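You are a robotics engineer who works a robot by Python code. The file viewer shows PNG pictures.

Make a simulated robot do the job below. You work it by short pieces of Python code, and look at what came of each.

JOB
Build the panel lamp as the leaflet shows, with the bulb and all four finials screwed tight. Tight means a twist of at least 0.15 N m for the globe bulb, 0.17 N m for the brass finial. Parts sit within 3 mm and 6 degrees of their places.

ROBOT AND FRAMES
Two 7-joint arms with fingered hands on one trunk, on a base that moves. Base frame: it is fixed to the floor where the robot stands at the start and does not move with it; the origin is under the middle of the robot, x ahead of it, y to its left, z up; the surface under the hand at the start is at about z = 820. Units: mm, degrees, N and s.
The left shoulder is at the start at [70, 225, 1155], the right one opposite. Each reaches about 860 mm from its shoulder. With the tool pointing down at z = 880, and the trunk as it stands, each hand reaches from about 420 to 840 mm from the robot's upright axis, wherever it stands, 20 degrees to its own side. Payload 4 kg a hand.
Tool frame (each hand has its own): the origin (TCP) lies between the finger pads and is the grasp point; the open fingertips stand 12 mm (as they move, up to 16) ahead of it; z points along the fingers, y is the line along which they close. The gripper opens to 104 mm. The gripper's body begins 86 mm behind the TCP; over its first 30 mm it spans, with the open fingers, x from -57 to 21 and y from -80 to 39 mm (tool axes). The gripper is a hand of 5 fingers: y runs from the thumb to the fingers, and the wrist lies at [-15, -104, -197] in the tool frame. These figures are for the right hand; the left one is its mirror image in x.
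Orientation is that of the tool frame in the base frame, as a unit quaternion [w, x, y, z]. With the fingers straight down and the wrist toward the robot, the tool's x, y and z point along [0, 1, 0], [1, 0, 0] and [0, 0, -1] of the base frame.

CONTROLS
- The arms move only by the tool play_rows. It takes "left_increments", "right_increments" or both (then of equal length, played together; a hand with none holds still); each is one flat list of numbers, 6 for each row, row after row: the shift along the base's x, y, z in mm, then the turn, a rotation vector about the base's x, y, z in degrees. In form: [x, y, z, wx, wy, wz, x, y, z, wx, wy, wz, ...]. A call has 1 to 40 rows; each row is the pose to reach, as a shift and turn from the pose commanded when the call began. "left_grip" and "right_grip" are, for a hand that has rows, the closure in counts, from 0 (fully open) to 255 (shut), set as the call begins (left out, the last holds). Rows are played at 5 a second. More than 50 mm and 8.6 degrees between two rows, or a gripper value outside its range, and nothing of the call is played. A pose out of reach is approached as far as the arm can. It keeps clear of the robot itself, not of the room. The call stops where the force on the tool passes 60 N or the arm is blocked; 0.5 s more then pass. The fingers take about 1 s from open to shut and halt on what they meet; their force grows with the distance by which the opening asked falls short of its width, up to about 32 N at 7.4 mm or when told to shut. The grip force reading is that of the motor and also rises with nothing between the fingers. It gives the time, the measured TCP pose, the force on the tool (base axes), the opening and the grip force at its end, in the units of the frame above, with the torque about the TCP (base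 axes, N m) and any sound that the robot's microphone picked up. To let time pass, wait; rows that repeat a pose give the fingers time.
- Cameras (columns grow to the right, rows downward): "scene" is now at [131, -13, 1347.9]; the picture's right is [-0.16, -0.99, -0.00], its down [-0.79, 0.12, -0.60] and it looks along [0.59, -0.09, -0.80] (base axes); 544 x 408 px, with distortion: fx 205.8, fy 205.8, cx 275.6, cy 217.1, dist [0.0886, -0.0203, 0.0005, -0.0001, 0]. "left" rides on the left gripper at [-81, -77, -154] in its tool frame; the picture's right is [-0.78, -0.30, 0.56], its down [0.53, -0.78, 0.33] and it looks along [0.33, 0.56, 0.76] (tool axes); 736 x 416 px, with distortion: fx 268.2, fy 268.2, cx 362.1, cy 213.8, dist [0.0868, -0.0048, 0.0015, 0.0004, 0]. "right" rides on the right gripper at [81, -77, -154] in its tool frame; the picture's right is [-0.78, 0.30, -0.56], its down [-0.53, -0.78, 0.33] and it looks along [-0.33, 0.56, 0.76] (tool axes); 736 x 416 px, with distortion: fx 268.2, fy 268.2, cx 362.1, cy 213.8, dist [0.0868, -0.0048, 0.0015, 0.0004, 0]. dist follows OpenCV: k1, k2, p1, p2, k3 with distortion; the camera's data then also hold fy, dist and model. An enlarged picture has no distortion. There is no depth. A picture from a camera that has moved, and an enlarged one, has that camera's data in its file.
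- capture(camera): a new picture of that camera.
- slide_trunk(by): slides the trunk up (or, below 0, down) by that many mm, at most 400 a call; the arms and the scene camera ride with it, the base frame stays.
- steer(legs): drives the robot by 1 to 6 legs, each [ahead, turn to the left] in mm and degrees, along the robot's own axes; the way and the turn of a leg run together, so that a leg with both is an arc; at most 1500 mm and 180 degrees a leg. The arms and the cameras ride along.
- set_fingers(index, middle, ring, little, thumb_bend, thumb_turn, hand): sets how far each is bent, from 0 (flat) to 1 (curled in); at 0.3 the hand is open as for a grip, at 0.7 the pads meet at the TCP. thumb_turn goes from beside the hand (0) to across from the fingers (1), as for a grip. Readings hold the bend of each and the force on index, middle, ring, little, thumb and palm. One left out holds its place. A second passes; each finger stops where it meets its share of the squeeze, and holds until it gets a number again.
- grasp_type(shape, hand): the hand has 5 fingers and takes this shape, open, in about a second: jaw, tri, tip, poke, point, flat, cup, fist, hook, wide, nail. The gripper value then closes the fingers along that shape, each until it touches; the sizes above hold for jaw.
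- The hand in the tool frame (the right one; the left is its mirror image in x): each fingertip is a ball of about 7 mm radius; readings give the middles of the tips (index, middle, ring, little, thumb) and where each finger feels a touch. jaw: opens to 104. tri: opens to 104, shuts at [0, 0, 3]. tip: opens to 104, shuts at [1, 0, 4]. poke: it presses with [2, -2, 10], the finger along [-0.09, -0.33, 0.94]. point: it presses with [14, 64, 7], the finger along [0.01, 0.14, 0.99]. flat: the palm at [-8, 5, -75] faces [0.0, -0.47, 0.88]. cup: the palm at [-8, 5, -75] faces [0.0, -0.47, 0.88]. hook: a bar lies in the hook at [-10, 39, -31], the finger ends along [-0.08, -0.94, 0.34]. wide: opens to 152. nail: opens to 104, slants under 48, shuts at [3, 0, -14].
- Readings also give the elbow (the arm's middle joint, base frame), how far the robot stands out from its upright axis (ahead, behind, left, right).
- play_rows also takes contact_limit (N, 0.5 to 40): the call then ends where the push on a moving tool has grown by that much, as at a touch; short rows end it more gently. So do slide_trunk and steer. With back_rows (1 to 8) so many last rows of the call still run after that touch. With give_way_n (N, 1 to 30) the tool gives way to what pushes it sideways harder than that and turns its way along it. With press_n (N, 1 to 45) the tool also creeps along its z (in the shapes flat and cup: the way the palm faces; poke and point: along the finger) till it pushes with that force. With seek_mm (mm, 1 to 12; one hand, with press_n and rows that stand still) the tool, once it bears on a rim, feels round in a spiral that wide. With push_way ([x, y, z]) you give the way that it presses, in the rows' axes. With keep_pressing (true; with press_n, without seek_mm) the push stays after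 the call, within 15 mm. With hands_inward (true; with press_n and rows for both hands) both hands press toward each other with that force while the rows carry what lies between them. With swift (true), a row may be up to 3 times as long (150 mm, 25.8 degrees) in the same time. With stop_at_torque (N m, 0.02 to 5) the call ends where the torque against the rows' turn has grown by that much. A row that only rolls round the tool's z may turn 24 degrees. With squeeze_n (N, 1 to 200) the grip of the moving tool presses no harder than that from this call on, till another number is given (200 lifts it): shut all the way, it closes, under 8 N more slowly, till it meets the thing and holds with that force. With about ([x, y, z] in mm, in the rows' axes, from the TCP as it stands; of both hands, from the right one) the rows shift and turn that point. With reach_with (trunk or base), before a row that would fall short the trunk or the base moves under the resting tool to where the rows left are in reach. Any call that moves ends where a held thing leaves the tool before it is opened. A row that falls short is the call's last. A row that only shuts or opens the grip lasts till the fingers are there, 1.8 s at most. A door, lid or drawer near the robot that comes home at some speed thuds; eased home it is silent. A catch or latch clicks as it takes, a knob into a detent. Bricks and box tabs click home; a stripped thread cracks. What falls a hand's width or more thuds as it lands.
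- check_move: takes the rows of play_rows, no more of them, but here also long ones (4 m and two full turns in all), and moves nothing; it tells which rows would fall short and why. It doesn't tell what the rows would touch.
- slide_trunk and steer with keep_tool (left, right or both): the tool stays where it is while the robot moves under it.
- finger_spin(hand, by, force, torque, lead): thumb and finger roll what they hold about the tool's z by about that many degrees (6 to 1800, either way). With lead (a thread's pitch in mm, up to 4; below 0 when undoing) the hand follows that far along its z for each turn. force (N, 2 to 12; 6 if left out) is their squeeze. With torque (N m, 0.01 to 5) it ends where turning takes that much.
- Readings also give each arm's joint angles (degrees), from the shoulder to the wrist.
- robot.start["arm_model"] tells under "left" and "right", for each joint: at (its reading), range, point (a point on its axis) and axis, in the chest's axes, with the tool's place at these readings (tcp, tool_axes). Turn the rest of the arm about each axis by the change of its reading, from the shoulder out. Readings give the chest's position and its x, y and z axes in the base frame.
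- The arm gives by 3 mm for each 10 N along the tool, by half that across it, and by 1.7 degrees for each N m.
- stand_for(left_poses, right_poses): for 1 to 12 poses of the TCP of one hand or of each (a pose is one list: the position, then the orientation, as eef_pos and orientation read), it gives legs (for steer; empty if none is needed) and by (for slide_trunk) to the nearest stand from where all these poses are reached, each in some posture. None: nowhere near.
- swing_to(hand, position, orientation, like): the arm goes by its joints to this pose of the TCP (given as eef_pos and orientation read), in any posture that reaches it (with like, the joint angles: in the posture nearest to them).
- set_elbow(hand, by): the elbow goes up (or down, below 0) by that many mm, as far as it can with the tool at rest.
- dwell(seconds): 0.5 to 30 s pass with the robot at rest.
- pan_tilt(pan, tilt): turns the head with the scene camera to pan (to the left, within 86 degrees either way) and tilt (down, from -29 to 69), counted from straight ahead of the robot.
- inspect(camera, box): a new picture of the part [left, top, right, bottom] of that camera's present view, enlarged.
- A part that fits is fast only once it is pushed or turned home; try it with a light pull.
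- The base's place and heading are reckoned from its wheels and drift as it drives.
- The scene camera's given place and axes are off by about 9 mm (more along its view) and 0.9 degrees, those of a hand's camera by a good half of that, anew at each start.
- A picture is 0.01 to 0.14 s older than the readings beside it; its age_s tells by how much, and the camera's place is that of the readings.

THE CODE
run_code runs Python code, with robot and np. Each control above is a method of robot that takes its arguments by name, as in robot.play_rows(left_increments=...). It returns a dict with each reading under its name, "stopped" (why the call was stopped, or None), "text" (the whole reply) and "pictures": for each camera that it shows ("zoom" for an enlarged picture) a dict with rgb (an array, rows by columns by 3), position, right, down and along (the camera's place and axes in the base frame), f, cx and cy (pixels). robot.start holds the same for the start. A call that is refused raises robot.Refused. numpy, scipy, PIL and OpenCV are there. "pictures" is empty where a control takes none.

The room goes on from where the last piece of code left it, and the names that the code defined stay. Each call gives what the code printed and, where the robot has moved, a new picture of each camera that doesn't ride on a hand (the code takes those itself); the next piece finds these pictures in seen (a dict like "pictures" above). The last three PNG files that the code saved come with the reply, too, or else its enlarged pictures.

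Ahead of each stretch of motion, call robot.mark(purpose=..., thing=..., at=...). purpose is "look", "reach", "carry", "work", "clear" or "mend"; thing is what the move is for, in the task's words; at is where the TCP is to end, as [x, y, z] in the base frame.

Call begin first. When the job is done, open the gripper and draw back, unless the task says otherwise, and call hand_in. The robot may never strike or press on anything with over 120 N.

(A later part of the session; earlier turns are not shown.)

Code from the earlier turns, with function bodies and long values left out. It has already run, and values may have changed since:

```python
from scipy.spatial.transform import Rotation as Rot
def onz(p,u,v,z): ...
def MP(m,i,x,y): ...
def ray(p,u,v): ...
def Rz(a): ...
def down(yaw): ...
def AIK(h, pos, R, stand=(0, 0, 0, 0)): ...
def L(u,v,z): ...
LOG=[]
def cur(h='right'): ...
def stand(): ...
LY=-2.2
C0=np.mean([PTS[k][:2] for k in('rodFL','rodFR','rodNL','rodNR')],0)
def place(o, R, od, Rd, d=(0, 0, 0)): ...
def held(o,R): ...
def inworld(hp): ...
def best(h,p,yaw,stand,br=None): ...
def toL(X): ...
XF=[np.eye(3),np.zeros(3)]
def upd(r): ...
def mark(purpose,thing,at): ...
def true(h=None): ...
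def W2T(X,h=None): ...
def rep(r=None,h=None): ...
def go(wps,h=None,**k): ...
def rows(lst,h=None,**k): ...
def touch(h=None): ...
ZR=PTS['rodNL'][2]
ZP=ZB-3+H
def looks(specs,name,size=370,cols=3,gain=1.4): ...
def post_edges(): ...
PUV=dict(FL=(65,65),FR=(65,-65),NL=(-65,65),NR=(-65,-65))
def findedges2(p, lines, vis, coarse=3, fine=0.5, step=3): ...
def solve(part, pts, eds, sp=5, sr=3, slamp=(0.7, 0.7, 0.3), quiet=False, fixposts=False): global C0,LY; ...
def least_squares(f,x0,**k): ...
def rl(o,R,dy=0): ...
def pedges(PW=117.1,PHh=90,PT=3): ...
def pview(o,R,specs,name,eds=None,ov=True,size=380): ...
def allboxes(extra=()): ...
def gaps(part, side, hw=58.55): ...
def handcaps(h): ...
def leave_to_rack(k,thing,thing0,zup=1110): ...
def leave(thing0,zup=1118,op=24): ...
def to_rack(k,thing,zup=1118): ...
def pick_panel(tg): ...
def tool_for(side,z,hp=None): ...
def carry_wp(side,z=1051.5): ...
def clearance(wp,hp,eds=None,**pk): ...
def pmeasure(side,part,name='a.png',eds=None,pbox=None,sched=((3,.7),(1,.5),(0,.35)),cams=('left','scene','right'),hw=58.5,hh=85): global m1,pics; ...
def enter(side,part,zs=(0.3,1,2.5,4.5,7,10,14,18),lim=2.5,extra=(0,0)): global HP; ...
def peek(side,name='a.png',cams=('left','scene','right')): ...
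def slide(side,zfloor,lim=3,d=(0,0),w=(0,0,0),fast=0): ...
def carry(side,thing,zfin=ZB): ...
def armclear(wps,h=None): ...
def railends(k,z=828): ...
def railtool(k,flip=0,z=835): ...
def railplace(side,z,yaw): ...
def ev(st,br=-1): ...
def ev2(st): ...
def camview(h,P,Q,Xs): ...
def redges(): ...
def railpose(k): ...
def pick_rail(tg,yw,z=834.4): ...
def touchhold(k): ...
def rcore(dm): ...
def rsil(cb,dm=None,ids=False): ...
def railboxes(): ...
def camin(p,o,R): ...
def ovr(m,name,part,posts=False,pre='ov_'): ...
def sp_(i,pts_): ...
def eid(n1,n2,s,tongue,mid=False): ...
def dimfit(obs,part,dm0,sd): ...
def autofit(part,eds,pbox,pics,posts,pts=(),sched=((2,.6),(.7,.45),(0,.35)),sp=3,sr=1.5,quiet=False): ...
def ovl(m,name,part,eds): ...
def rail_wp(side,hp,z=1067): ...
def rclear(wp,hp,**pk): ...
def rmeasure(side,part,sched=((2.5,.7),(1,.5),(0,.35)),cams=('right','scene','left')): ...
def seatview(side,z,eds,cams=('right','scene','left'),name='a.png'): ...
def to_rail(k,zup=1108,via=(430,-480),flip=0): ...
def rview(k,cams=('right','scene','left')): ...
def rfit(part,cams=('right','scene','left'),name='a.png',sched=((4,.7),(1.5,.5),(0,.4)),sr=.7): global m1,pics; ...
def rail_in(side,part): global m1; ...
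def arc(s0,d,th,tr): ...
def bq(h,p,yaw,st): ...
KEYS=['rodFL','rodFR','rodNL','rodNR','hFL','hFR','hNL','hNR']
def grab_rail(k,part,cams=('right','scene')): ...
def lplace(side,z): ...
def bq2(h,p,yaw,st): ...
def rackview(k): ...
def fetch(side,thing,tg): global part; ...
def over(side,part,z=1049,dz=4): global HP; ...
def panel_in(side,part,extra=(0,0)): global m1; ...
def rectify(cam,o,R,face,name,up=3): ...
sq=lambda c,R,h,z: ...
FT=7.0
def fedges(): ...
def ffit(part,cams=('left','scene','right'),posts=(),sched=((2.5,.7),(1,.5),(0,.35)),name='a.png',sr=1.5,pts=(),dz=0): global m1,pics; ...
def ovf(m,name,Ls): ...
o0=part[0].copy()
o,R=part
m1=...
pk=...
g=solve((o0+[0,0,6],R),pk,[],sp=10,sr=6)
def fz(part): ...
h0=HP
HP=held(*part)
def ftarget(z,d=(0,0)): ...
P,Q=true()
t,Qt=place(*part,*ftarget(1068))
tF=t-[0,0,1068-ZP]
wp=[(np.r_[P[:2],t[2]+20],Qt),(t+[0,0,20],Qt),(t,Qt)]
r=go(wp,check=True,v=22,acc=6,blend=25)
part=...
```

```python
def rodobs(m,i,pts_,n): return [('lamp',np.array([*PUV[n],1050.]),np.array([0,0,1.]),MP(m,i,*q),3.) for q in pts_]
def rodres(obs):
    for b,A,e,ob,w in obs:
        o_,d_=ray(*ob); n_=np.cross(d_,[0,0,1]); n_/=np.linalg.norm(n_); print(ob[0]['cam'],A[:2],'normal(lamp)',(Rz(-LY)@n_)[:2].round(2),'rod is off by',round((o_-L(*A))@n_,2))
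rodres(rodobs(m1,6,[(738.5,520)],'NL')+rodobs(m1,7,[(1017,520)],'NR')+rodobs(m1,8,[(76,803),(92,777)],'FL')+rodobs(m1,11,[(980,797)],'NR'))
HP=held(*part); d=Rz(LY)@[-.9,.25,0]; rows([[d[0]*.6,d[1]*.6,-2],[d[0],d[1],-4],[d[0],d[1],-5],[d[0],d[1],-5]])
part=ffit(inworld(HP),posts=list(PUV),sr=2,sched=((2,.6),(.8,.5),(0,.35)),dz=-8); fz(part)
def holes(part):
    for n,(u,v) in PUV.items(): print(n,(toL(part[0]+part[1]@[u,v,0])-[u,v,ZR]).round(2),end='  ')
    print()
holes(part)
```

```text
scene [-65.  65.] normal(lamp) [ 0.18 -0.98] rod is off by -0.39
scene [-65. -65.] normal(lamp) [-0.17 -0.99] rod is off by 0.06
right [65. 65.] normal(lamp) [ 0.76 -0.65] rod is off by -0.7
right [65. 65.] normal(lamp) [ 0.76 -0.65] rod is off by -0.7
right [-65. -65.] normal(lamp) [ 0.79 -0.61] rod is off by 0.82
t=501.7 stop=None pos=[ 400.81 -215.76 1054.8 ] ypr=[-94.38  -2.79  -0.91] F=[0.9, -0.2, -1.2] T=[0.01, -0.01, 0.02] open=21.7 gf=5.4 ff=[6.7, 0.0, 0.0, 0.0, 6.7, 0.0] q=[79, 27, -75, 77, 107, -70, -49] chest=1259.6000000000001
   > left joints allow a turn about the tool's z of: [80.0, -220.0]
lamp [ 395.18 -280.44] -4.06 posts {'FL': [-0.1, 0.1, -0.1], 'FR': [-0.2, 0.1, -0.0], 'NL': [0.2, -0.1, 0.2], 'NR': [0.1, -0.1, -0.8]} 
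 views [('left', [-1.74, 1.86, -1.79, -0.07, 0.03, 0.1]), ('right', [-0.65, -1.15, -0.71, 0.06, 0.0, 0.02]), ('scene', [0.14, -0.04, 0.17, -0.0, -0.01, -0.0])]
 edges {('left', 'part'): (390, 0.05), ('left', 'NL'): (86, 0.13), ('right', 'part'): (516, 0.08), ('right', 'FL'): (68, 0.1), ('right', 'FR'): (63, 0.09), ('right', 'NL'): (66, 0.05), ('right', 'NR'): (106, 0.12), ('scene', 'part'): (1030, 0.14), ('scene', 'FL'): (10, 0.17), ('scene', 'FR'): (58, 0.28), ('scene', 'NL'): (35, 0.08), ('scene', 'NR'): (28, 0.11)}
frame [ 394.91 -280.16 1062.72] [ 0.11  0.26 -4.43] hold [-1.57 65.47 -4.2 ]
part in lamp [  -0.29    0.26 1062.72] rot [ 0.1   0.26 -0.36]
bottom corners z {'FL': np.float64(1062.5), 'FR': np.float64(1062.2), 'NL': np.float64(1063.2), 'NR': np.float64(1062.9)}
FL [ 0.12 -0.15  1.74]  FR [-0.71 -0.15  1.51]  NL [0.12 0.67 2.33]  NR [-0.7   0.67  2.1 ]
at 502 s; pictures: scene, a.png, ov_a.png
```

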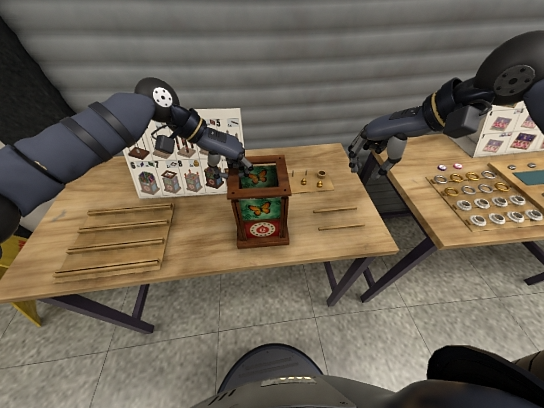

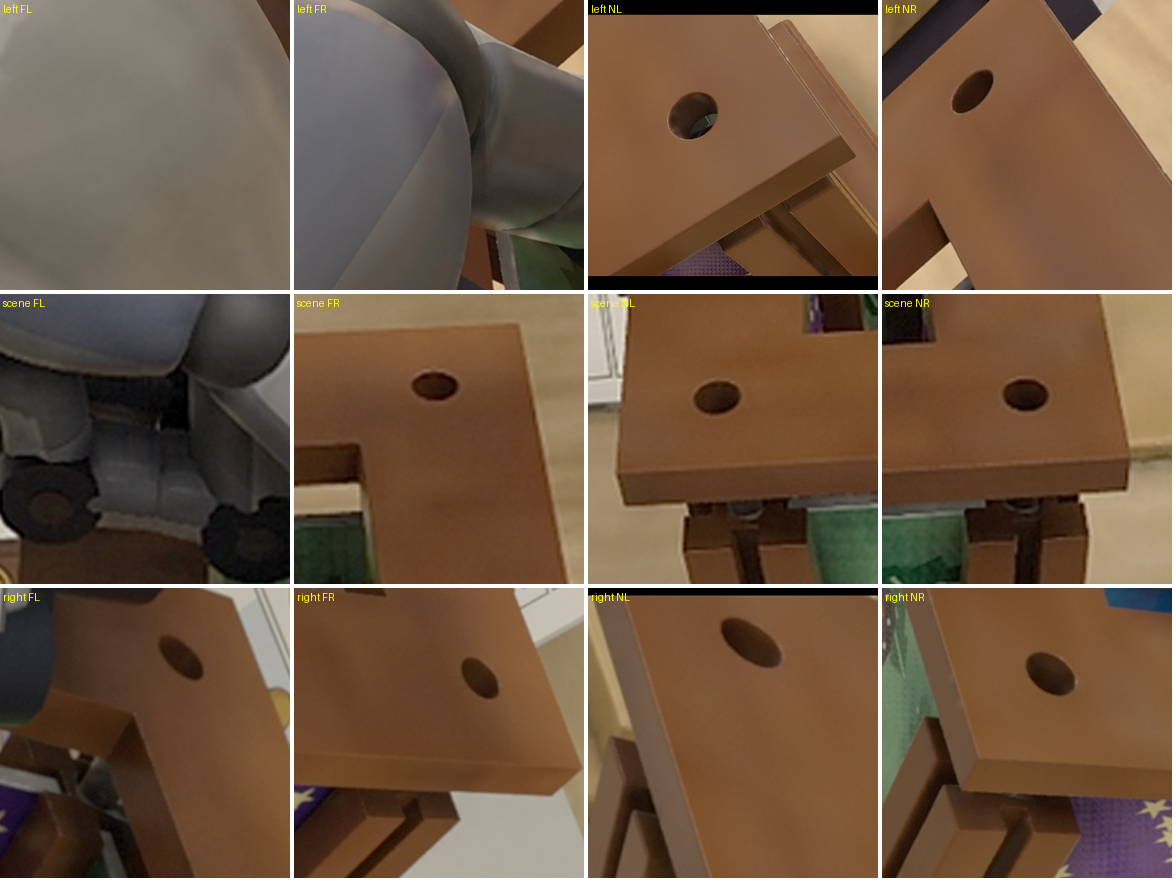

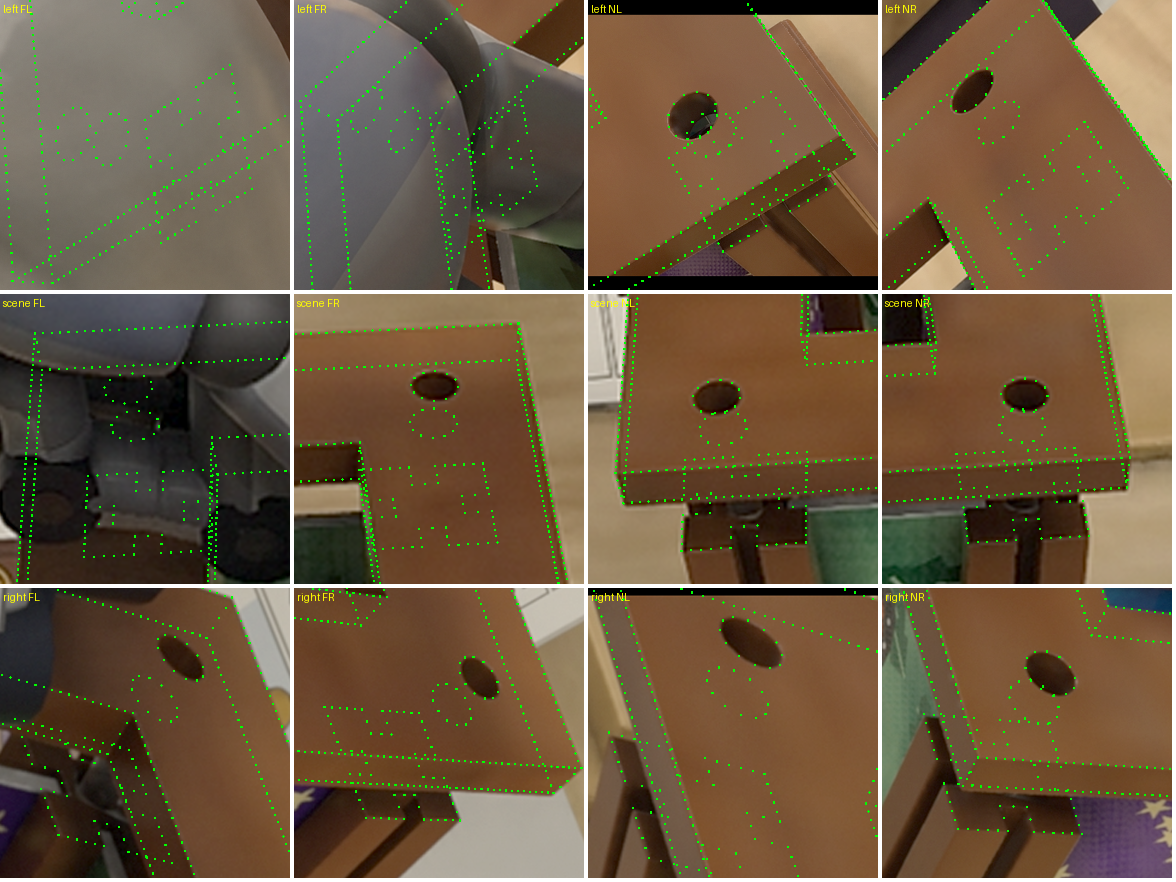

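```python
HP=held(*part); d=Rz(LY)@[0,-.2,0]
rows([[d[0],d[1],-z,0,0,.3] for z in(.5,1.5,3,5,7,7)],contact_limit=1.8); touch()
part=ffit(inworld(HP),posts=list(PUV),sr=2,sched=((3,.7),(1.2,.5),(0,.35)),dz=-3); fz(part); holes(part)
```

```text
t=503.2 stop=None pos=[ 401.2  -216.56 1048.3 ] ypr=[-94.38  -2.91  -0.91] F=[-0.7, -0.5, 0.3] T=[0.05, 0.0, 0.0] open=21.7 gf=6.1 ff=[6.7, 0.0, 0.1, 0.0, 6.7, 0.0] q=[79, 27, -75, 77, 107, -69, -50] chest=1259.6000000000001
   > left joints allow a turn about the tool's z of: [110.0, -220.0]
['left_fingertips: [[-3.0, 18.3, -12.4], [8.8, -2.1, -58.7], [24.7, -4.2, -65.8], [36.8, -6.7, -69.9], [-3.0, -21.2, -14.8]]', 'left_touch: [[-1.6, 13.7, -12.0], -, -, -, [-0.9, -14.2, -11.7]]']
lamp [ 395.27 -280.2 ] -3.93 posts {'FL': [-0.1, -0.1, -0.1], 'FR': [0.1, 0.3, -0.3], 'NL': [0.2, -0.2, 0.3], 'NR': [-0.2, -0.1, -0.8]} 
 views [('left', [0.23, 0.91, -0.69, -0.03, 0.01, 0.01]), ('right', [-0.55, -1.13, -0.62, 0.05, -0.0, 0.05]), ('scene', [0.01, 0.02, 0.28, -0.01, -0.01, -0.0])]
 edges {('left', 'part'): (407, 0.07), ('left', 'NL'): (50, 0.11), ('right', 'part'): (539, 0.08), ('right', 'FL'): (43, 0.11), ('right', 'FR'): (41, 0.06), ('right', 'NL'): (44, 0.03), ('right', 'NR'): (75, 0.13), ('scene', 'part'): (970, 0.13), ('scene', 'FR'): (50, 0.22), ('scene', 'NL'): (27, 0.12), ('scene', 'NR'): (23, 0.07)}
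frame [ 394.76 -280.46 1055.9 ] [ 0.13  0.17 -4.35] hold [-1.48 65.43 -4.24]
part in lamp [  -0.49   -0.3  1055.9 ] rot [ 0.13  0.18 -0.41]
bottom corners z {'FL': np.float64(1055.8), 'FR': np.float64(1055.5), 'NL': np.float64(1056.3), 'NR': np.float64(1056.0)}
FL [-0.02 -0.77 -4.95]  FR [-0.96 -0.77 -5.24]  NL [-0.02  0.17 -4.56]  NR [-0.96  0.17 -4.84]
at 503 s; pictures: scene, a.png, ov_a.png
```

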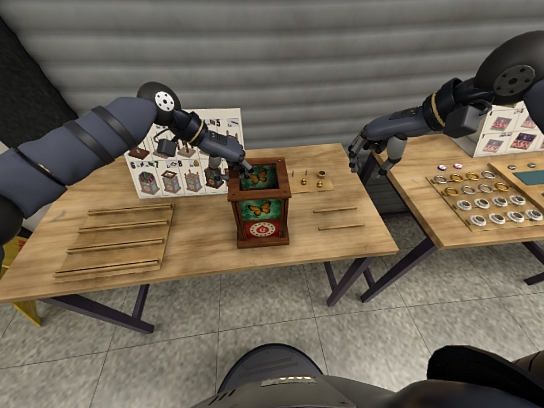

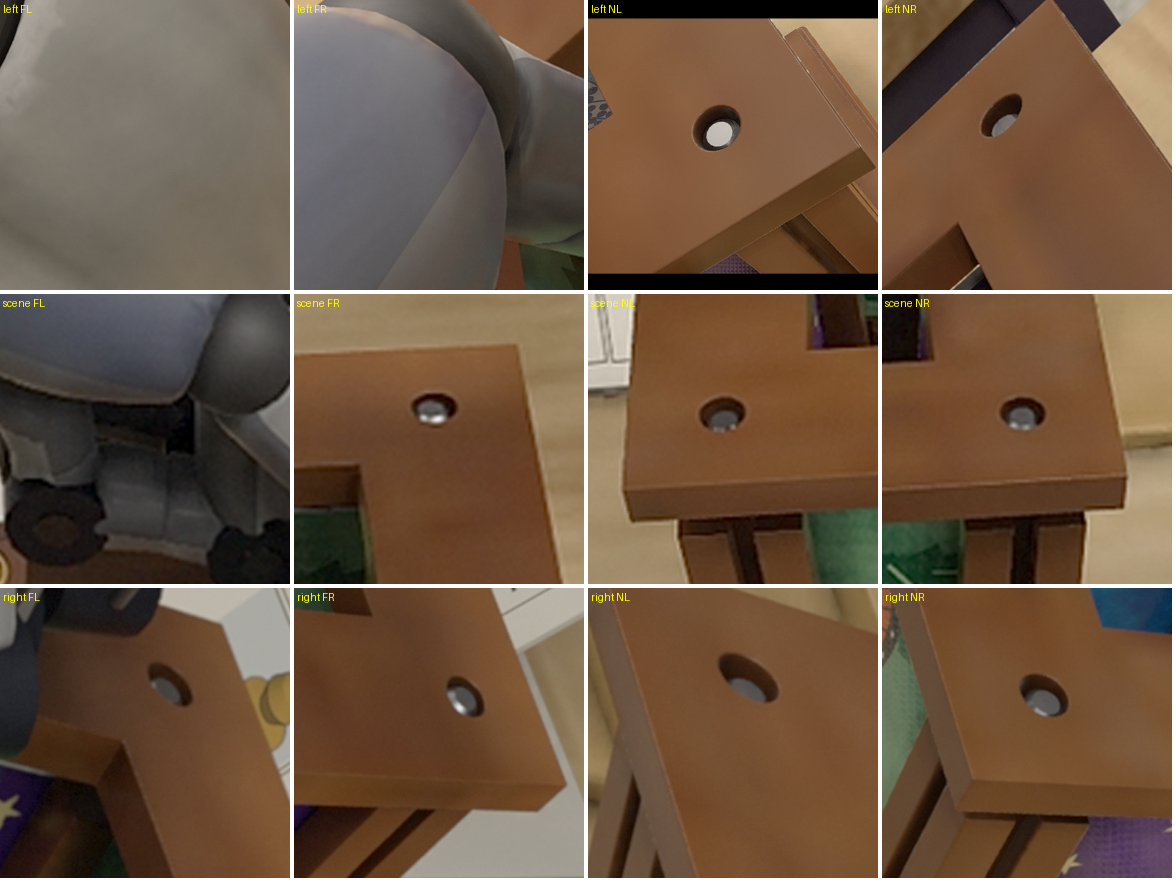

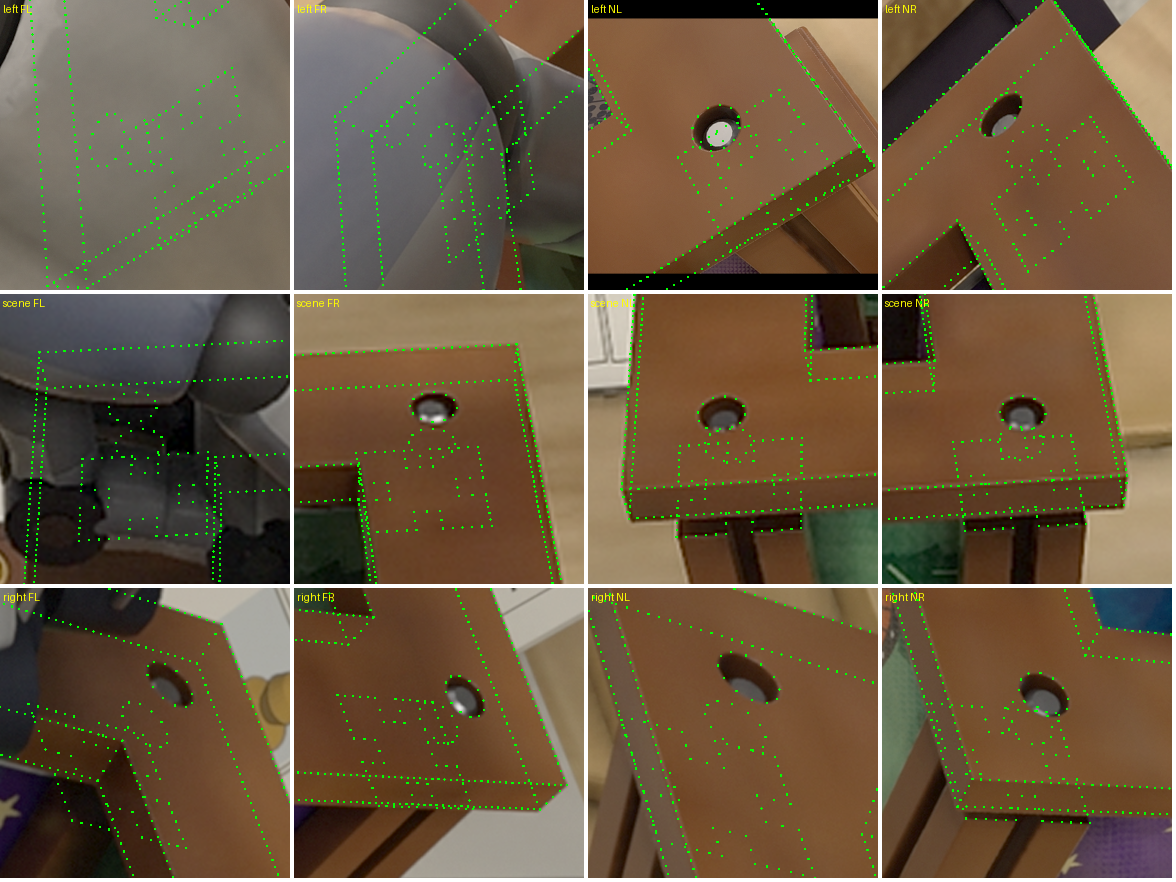

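```python
HP=held(*part); rows([[0,0,-z] for z in(2.5,5,7.5,9.3,10.3,11.2)],contact_limit=2); touch()
part=ffit(inworld(HP),posts=[],sr=2,sched=((3,.7),(1.2,.5),(0,.35))); fz(part); holes(part)
```

```text
t=505.3 stop=stopped in row 6 (left hand): the force on the tool changed by as much as was asked; the commanded pose now lies on the row's line, as far along as the tool got pos=[ 400.6  -216.36 1039.7 ] ypr=[-94.38  -2.91  -0.91] F=[0.4, 0.4, 0.4] T=[0.07, -0.02, 0.03] open=22.1 gf=6.2 ff=[7.0, 0.0, 0.0, 0.1, 7.3, 0.0] q=[78, 27, -75, 77, 106, -68, -50] chest=1259.6000000000001
   > left joints allow a turn about the tool's z of: [110.0, -220.0]
   > stopped in row 6 (left hand): the force on the tool changed by as much as was asked; the commanded pose now lies on the row's line, as far along as the tool got
['left_fingertips: [[-3.0, 18.3, -12.4], [8.8, -2.1, -58.7], [24.7, -4.2, -65.8], [36.8, -6.7, -69.9], [-3.0, -21.2, -14.8]]', 'left_touch: [[-2.0, 14.0, -13.0], -, -, -, [-1.2, -14.8, -10.5]]']
lamp [ 395.27 -280.2 ] -3.93 posts {'FL': [-0.0, -0.0, -0.1], 'FR': [0.0, 0.0, -0.1], 'NL': [0.0, -0.0, 0.1], 'NR': [-0.0, -0.0, -0.3]} 
 views [('left', [0.02, 0.78, 0.2, -0.05, 0.02, 0.03]), ('right', [-0.55, -0.87, -1.02, 0.03, -0.0, 0.02]), ('scene', [0.03, 0.01, 0.05, -0.0, -0.0, -0.0])]
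 edges {('left', 'part'): (357, 0.05), ('right', 'part'): (582, 0.08), ('scene', 'part'): (938, 0.15)}
frame [ 394.91 -280.75 1046.5 ] [-0.06 -0.04 -4.38] hold [-1.43 65.72 -4.47]
part in lamp [  -0.32   -0.58 1046.5 ] rot [-0.06 -0.05 -0.45]
bottom corners z {'FL': np.float64(1046.5), 'FR': np.float64(1046.6), 'NL': np.float64(1046.3), 'NR': np.float64(1046.5)}
FL [  0.19  -1.09 -14.32]  FR [ -0.82  -1.08 -14.18]  NL [  0.19  -0.08 -14.42]  NR [ -0.82  -0.07 -14.28]
at 505 s; pictures: scene, a.png, ov_a.png
```

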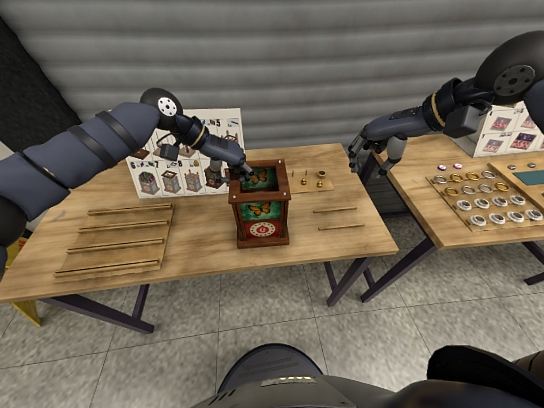

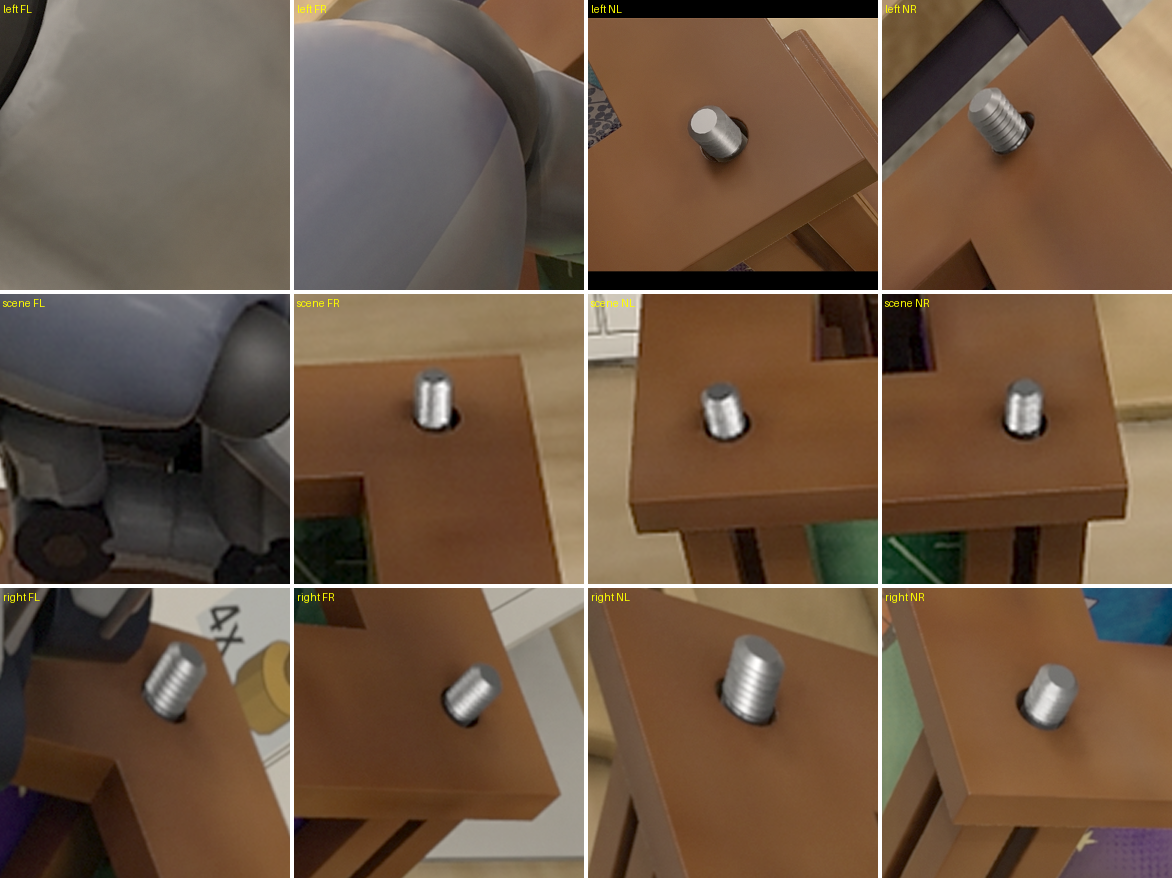

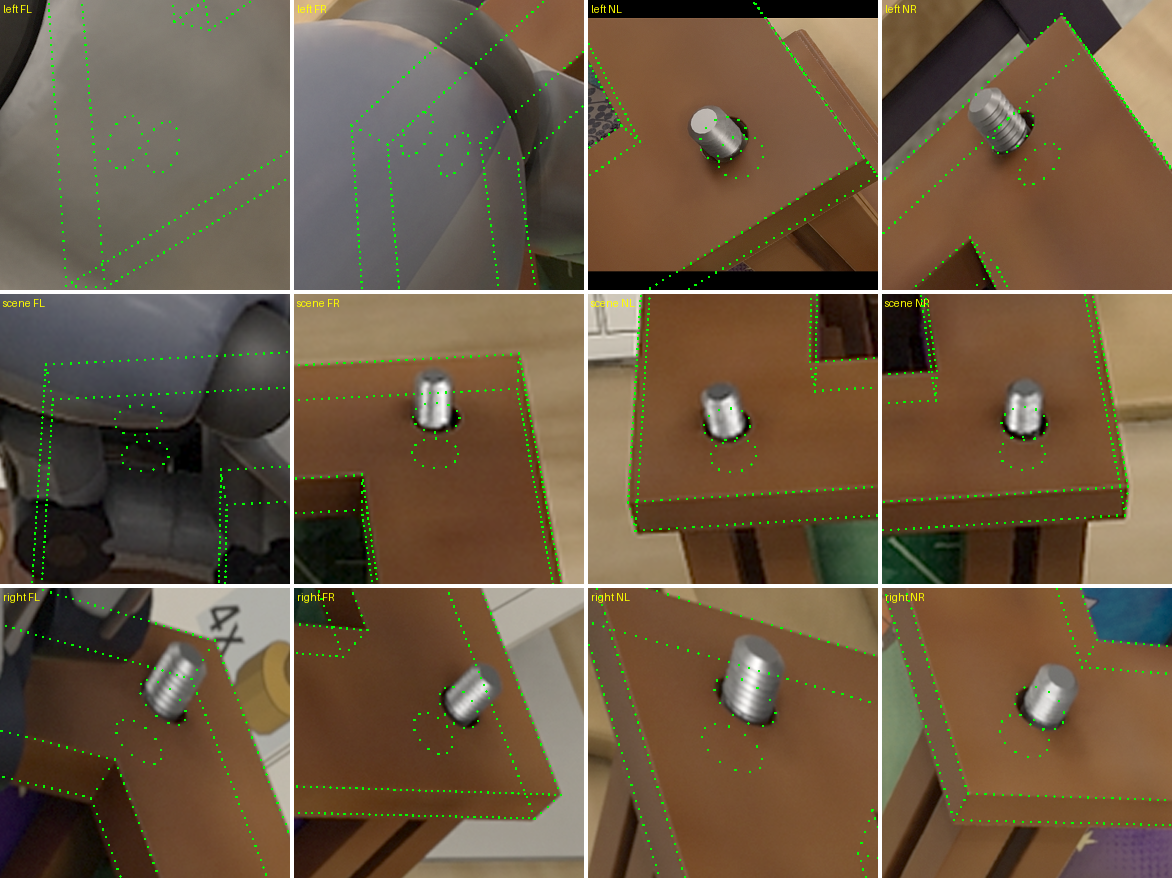

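```python
FIN={'f1':(576,-342),'f2':(575.2,-399.7),'f3':(575,-468),'f4':(558,-543)}
m1=looks([(c,np.array([*FIN[k],840.]),5 if c=='scene' else 3) for c in('scene','right') for k in FIN],'a.png',size=290,cols=4)
T2=[L(*PUV[n],z) for n in PUV for z in(1055,1085)]; res=[]
for x in range(260,400,30):
  for y in range(-110,20,30):
    for z in(1100,1130,1160,1190):
      for yw in(-15,-30,-45,-60):
        P=np.array([x,y,z],float); a,da=camview('left',P,down(yw),T2)
        if a.all(): res.append((int(da.mean()),(x,y,z,yw),best('left',P,yw,stand())))
print(sorted(res)[:30])
```

```text
[(317, (380, -110, 1160, -30), 35), (329, (350, -110, 1160, -30), 28), (332, (380, -110, 1160, -45), 39), (338, (350, -110, 1190, -15), 28), (339, (320, -110, 1130, -45), 24), (341, (380, -110, 1190, -30), 37), (344, (320, -110, 1160, -30), 22), (344, (350, -110, 1160, -45), 32), (351, (320, -110, 1190, -15), 22), (352, (350, -110, 1190, -30), 30), (354, (380, -80, 1190, -30), 36), (355, (380, -110, 1190, -45), 41), (359, (320, -110, 1160, -45), 26), (360, (290, -110, 1160, -30), 16), (364, (380, -80, 1160, -60), 45), (365, (350, -80, 1190, -30), 30), (366, (320, -110, 1190, -30), 24), (366, (350, -110, 1190, -45), 34), (367, (290, -110, 1190, -15), 16), (368, (380, -110, 1190, -60), 46), (370, (380, -80, 1190, -45), 41), (373, (320, -80, 1160, -45), 26), (378, (320, -80, 1190, -30), 24), (379, (260, -110, 1160, -30), 10), (380, (320, -110, 1190, -45), 28), (381, (350, -80, 1190, -45), 34), (382, (290, -110, 1190, -30), 18), (383, (260, -110, 1190, -15), 11), (385, (380, -80, 1190, -60), 47), (389, (290, -80, 1160, -45), 20)]
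at 505 s; pictures: a.png
```

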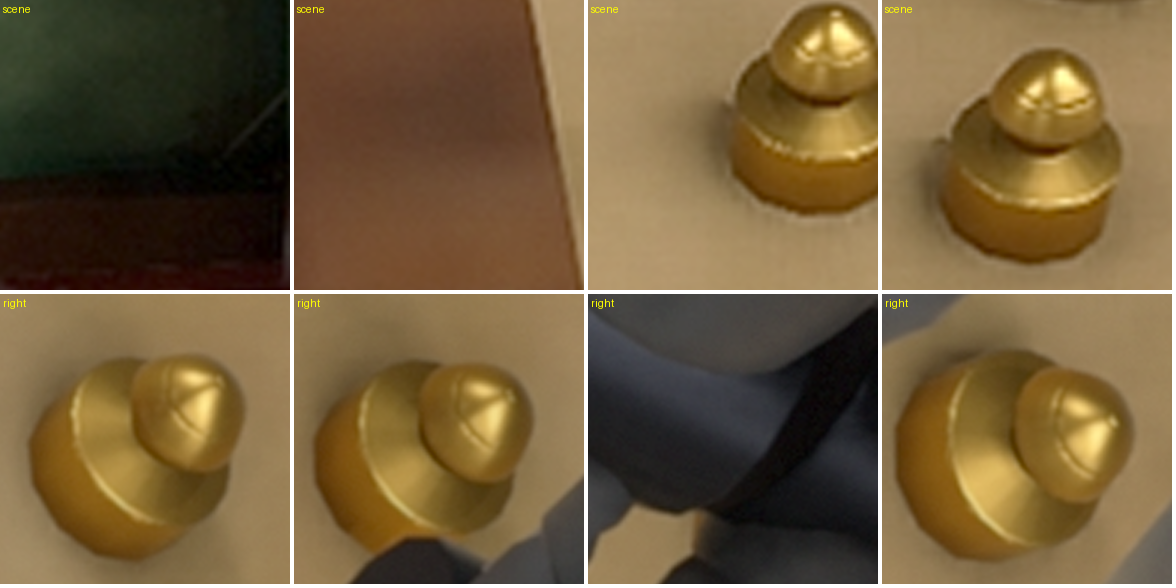

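```python
botp=[MP(m1,3,*q) for q in[(950,222),(975,248),(1030,263),(1075,256),(1104,232)]]+[MP(m1,7,*q) for q in[(896,450),(903,402),(915,507),(950,545),(1000,561)]]
topp=[MP(m1,3,*q) for q in[(985,196),(1040,207),(1085,200),(1115,180),(1122,155),(950,145)]]+[MP(m1,7,*q) for q in[(948,430),(956,385),(963,480),(1000,527),(1045,543),(1010,351),(1092,520)]]
rb=[ray(*a) for a in botp]; rt_=[ray(*a) for a in topp]
def f(x): return np.array([np.linalg.norm((o_+d_*(z-o_[2])/d_[2])[:2]-x[:2])-x[2] for rs_,z in((rb,x[3]),(rt_,x[4])) for o_,d_ in rs_])
s=least_squares(f,[558,-543,11,827,837]); print(s.x,s.fun.round(2))
c=s.x[:2]
def onaxis(ob,c):
    o_,d_=ray(*ob); t=((c-o_[:2])@d_[:2])/(d_[:2]@d_[:2]); X=o_+t*d_; return X[2].round(1),np.linalg.norm(X[:2]-c).round(1)
print('knob widest',[onaxis(MP(m1,3,*q),c) for q in[(991,103),(1104,103)]],'apex',onaxis(MP(m1,3,1055,56),c),onaxis(MP(m1,7,1112,420),c),'top sil',onaxis(MP(m1,3,1055,48),c))
```

```text
[ 557.47 -543.8    11.79  829.7   840.14] [-0.52  0.25  0.46  0.68  0.67 -0.16  0.31 -0.79 -0.8   0.02  0.9   0.16  0.17  0.49  0.35 -0.15 -0.11  0.16 -0.82 -0.78 -0.4  -0.35  0.28]
knob widest [(np.float64(846.4), np.float64(7.1)), (np.float64(850.6), np.float64(7.8))] apex (np.float64(857.0), np.float64(0.1)) (np.float64(856.2), np.float64(0.1)) top sil (np.float64(858.4), np.float64(0.4))
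at 505 s; pictures: none, as the robot has not moved
```

```python
for l in LOG:
    ls=[x for x in l.get('text','').split('\n') if 'roll' in x or 'stroke' in x or 'twist' in x]
    if ls: print(l['t'],ls,np.round(l['right_eef_pos'],1),l['right_opening'])
print(onz(*MP(m1,2,826,212),829)+[11.5,0,0])
FIN['f3']=(575,-486); FIN['f4']=(557.5,-543.8)
def bq3(h,p,yaw,st):
    q,el,mg=AIK(h,np.array(p,float),down(yaw),st)
    if not len(q): return -1
    ok=(q[:,1]<88)&(q[:,5]<0)&(np.abs(q[:,2])<100)&(q[:,3]>32)
    return int(mg[ok].max()) if ok.any() else -1
for x in(-90,-60,-30):
    for tr in(40,104):
        st=(x,-238,-.5,tr)
        print(st,{k:[bq3('right',(*FIN[k],839),y,st) for y in(45,70,90)] for k in FIN},{n:[min(bq3('right',L(*PUV[n],z),y,st) for z in(1063,1110)) for y in(45,70,90)] for n in PUV})
```

```text
35.5 ['fingers rolled: 268.0', 'strokes: 8'] [ 395.3 -276.5  933.8] 44.6
87.8 ['fingers rolled: 608.0', 'strokes: 19', 'stopped: the twist at the wrist rose to the torque asked for'] [ 396.8 -276.3  925.7] 49.9
[ 582.31 -481.68  829.  ]
(-90, -238, -0.5, 40) {'f1': [50, 44, -1], 'f2': [56, 47, -1], 'f3': [60, 41, -1], 'f4': [61, 42, -1]} {'FL': [47, 47, 43], 'FR': [38, 48, 39], 'NL': [21, 27, 35], 'NR': [11, 19, 27]}
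(-90, -238, -0.5, 104) {'f1': [46, 35, -1], 'f2': [52, 35, -1], 'f3': [52, -1, -1], 'f4': [53, -1, -1]} {'FL': [46, 48, 44], 'FR': [37, 47, 43], 'NL': [20, 26, 34], 'NR': [10, 18, 25]}
(-60, -238, -0.5, 40) {'f1': [54, 50, 43], 'f2': [61, 55, 43], 'f3': [68, 53, 37], 'f4': [66, 50, 38]} {'FL': [40, 48, 46], 'FR': [31, 41, 39], 'NL': [16, 22, 29], 'NR': [5, 13, 20]}
(-60, -238, -0.5, 104) {'f1': [51, 46, 31], 'f2': [57, 51, 31], 'f3': [63, 45, -1], 'f4': [63, 45, -1]} {'FL': [39, 47, 47], 'FR': [30, 40, 45], 'NL': [15, 20, 27], 'NR': [4, 11, 19]}
(-30, -238, -0.5, 40) {'f1': [58, 55, 49], 'f2': [59, 60, 48], 'f3': [62, 55, 44], 'f4': [62, 53, 42]} {'FL': [34, 41, 47], 'FR': [25, 34, 41], 'NL': [11, 16, 23], 'NR': [0, 7, 14]}
(-30, -238, -0.5, 104) {'f1': [55, 51, 45], 'f2': [61, 57, 48], 'f3': [69, 57, 41], 'f4': [69, 55, 42]} {'FL': [33, 40, 49], 'FR': [24, 33, 41], 'NL': [10, 15, 21], 'NR': [-1, 5, 13]}
at 505 s; pictures: none, as the robot has not moved
```

```python
import inspect as _i
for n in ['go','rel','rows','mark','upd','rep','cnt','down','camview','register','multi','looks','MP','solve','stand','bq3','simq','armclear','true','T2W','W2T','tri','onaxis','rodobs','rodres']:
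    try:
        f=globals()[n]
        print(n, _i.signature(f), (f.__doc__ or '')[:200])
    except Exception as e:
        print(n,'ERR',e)
print(FIN, XF, C0, LY, ZR)
print(KEYS)
print(cur('left'),cur('right'))
```

```text
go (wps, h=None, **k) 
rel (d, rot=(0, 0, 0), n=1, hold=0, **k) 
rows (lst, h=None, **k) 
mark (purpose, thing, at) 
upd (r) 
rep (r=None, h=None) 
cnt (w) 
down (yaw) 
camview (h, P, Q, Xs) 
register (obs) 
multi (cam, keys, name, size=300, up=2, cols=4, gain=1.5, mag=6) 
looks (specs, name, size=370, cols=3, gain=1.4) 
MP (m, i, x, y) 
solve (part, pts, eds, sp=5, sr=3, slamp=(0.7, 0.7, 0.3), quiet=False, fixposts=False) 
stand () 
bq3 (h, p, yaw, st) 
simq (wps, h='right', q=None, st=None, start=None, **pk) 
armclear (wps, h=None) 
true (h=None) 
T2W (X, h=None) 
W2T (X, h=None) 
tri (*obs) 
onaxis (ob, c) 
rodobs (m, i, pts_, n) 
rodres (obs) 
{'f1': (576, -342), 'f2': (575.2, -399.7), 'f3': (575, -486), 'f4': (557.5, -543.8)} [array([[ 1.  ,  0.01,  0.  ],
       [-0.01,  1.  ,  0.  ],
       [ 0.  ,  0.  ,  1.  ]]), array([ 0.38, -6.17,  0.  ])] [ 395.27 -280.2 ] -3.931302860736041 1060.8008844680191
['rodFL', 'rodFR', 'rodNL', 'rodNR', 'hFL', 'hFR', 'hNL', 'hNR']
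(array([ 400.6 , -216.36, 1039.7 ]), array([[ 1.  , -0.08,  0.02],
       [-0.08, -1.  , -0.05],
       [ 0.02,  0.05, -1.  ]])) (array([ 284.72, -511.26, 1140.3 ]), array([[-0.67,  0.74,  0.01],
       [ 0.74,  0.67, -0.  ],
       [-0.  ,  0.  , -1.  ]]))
at 505 s; pictures: none, as the robot has not moved
```

```python
import dis
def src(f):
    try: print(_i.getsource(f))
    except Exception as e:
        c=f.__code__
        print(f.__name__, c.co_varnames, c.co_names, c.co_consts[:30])
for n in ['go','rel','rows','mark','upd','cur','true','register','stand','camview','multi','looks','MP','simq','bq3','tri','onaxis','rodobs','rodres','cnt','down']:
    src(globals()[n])
```

```text
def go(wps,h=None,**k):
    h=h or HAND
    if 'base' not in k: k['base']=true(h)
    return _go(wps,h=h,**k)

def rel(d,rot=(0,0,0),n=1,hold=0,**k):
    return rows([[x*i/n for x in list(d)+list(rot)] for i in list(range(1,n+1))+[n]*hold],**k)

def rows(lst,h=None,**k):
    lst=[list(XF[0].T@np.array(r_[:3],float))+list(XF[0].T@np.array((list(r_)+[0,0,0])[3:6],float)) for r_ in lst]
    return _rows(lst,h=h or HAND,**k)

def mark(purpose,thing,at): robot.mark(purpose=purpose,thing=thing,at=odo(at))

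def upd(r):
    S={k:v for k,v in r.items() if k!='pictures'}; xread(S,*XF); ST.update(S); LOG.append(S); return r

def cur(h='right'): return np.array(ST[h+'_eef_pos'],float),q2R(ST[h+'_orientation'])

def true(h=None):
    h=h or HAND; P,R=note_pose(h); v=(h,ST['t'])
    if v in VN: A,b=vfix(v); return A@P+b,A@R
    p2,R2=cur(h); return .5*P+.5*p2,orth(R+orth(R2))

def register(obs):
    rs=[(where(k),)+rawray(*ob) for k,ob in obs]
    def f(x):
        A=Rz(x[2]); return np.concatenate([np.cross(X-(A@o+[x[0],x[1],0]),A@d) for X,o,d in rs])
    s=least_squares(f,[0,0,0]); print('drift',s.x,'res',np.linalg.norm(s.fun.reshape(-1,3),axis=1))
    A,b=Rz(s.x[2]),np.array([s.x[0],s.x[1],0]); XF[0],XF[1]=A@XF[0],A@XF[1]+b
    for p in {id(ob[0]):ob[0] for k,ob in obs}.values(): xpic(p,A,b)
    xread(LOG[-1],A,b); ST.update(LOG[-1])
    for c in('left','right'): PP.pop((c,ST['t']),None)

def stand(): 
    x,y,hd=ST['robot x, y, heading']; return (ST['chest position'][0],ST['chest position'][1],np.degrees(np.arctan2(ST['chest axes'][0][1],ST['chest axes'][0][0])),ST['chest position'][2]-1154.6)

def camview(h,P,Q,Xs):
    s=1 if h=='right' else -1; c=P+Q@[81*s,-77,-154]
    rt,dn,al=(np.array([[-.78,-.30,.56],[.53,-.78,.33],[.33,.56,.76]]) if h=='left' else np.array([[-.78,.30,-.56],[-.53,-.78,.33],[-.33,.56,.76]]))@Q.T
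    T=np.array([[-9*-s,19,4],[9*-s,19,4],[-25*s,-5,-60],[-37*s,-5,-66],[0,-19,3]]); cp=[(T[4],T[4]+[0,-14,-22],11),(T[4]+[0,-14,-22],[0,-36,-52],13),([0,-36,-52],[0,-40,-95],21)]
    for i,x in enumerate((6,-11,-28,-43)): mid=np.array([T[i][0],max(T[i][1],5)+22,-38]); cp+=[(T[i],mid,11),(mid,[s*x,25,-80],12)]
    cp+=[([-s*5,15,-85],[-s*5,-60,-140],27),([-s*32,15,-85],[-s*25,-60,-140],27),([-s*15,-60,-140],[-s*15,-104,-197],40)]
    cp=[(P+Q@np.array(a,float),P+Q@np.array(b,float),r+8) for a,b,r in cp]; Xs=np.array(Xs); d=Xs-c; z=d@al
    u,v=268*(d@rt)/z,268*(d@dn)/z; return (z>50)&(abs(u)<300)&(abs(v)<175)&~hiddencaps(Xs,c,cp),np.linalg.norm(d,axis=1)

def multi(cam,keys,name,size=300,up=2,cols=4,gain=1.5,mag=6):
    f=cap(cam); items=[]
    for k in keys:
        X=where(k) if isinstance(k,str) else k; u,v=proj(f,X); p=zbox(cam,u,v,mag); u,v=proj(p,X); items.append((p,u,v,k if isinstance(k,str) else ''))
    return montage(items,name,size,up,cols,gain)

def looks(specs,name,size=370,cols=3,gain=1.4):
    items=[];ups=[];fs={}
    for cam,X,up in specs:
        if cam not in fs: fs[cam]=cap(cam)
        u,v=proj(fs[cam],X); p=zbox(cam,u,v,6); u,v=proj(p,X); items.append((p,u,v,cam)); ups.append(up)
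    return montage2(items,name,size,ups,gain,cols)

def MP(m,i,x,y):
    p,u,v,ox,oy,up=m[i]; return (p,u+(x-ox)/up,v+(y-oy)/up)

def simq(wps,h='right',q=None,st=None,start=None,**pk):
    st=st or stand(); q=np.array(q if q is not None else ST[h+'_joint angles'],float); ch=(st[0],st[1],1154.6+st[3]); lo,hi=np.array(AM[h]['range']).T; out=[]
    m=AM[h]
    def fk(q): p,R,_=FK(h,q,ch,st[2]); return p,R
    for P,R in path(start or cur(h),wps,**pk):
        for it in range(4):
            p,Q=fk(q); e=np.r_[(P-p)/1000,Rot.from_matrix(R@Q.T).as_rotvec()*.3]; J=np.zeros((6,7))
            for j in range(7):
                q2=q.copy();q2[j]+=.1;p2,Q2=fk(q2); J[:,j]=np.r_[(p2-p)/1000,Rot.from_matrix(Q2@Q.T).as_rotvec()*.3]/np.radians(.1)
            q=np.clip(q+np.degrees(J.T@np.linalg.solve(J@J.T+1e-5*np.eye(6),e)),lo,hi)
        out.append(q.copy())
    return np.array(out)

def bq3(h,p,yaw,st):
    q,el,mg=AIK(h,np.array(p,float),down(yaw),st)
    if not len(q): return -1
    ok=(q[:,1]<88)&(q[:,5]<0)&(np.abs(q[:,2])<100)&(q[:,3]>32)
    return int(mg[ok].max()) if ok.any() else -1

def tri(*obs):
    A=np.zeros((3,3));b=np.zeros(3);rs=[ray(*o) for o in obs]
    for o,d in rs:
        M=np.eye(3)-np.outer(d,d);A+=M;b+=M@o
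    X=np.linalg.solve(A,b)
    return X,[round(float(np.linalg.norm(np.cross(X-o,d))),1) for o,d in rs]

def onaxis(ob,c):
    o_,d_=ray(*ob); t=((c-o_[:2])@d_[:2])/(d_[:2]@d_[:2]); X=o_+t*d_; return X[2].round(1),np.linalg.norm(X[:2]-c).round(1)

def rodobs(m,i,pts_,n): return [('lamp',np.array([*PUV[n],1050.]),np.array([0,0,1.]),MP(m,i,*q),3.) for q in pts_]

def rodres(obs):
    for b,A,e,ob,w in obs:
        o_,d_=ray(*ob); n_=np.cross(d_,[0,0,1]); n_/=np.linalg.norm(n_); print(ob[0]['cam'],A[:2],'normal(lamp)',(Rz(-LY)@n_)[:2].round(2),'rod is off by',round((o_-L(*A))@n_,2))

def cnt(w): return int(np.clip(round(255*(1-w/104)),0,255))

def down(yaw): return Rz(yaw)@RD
at 505 s; pictures: none, as the robot has not moved
```

```python
from PIL import Image
ims=[]
for c in ['scene','left','right']:
    r=robot.capture(camera=c)
    p=r['pictures'][c]
    im=Image.fromarray(np.asarray(p['rgb']).astype(np.uint8))
    im=im.resize((im.width*2,im.height*2),Image.LANCZOS)
    im.save(f'/tmp/now_{c}.png')
print(r['text'][:1500])
```

```text
taken
at 505 s; pictures: now_scene.png, now_left.png, now_right.png
```

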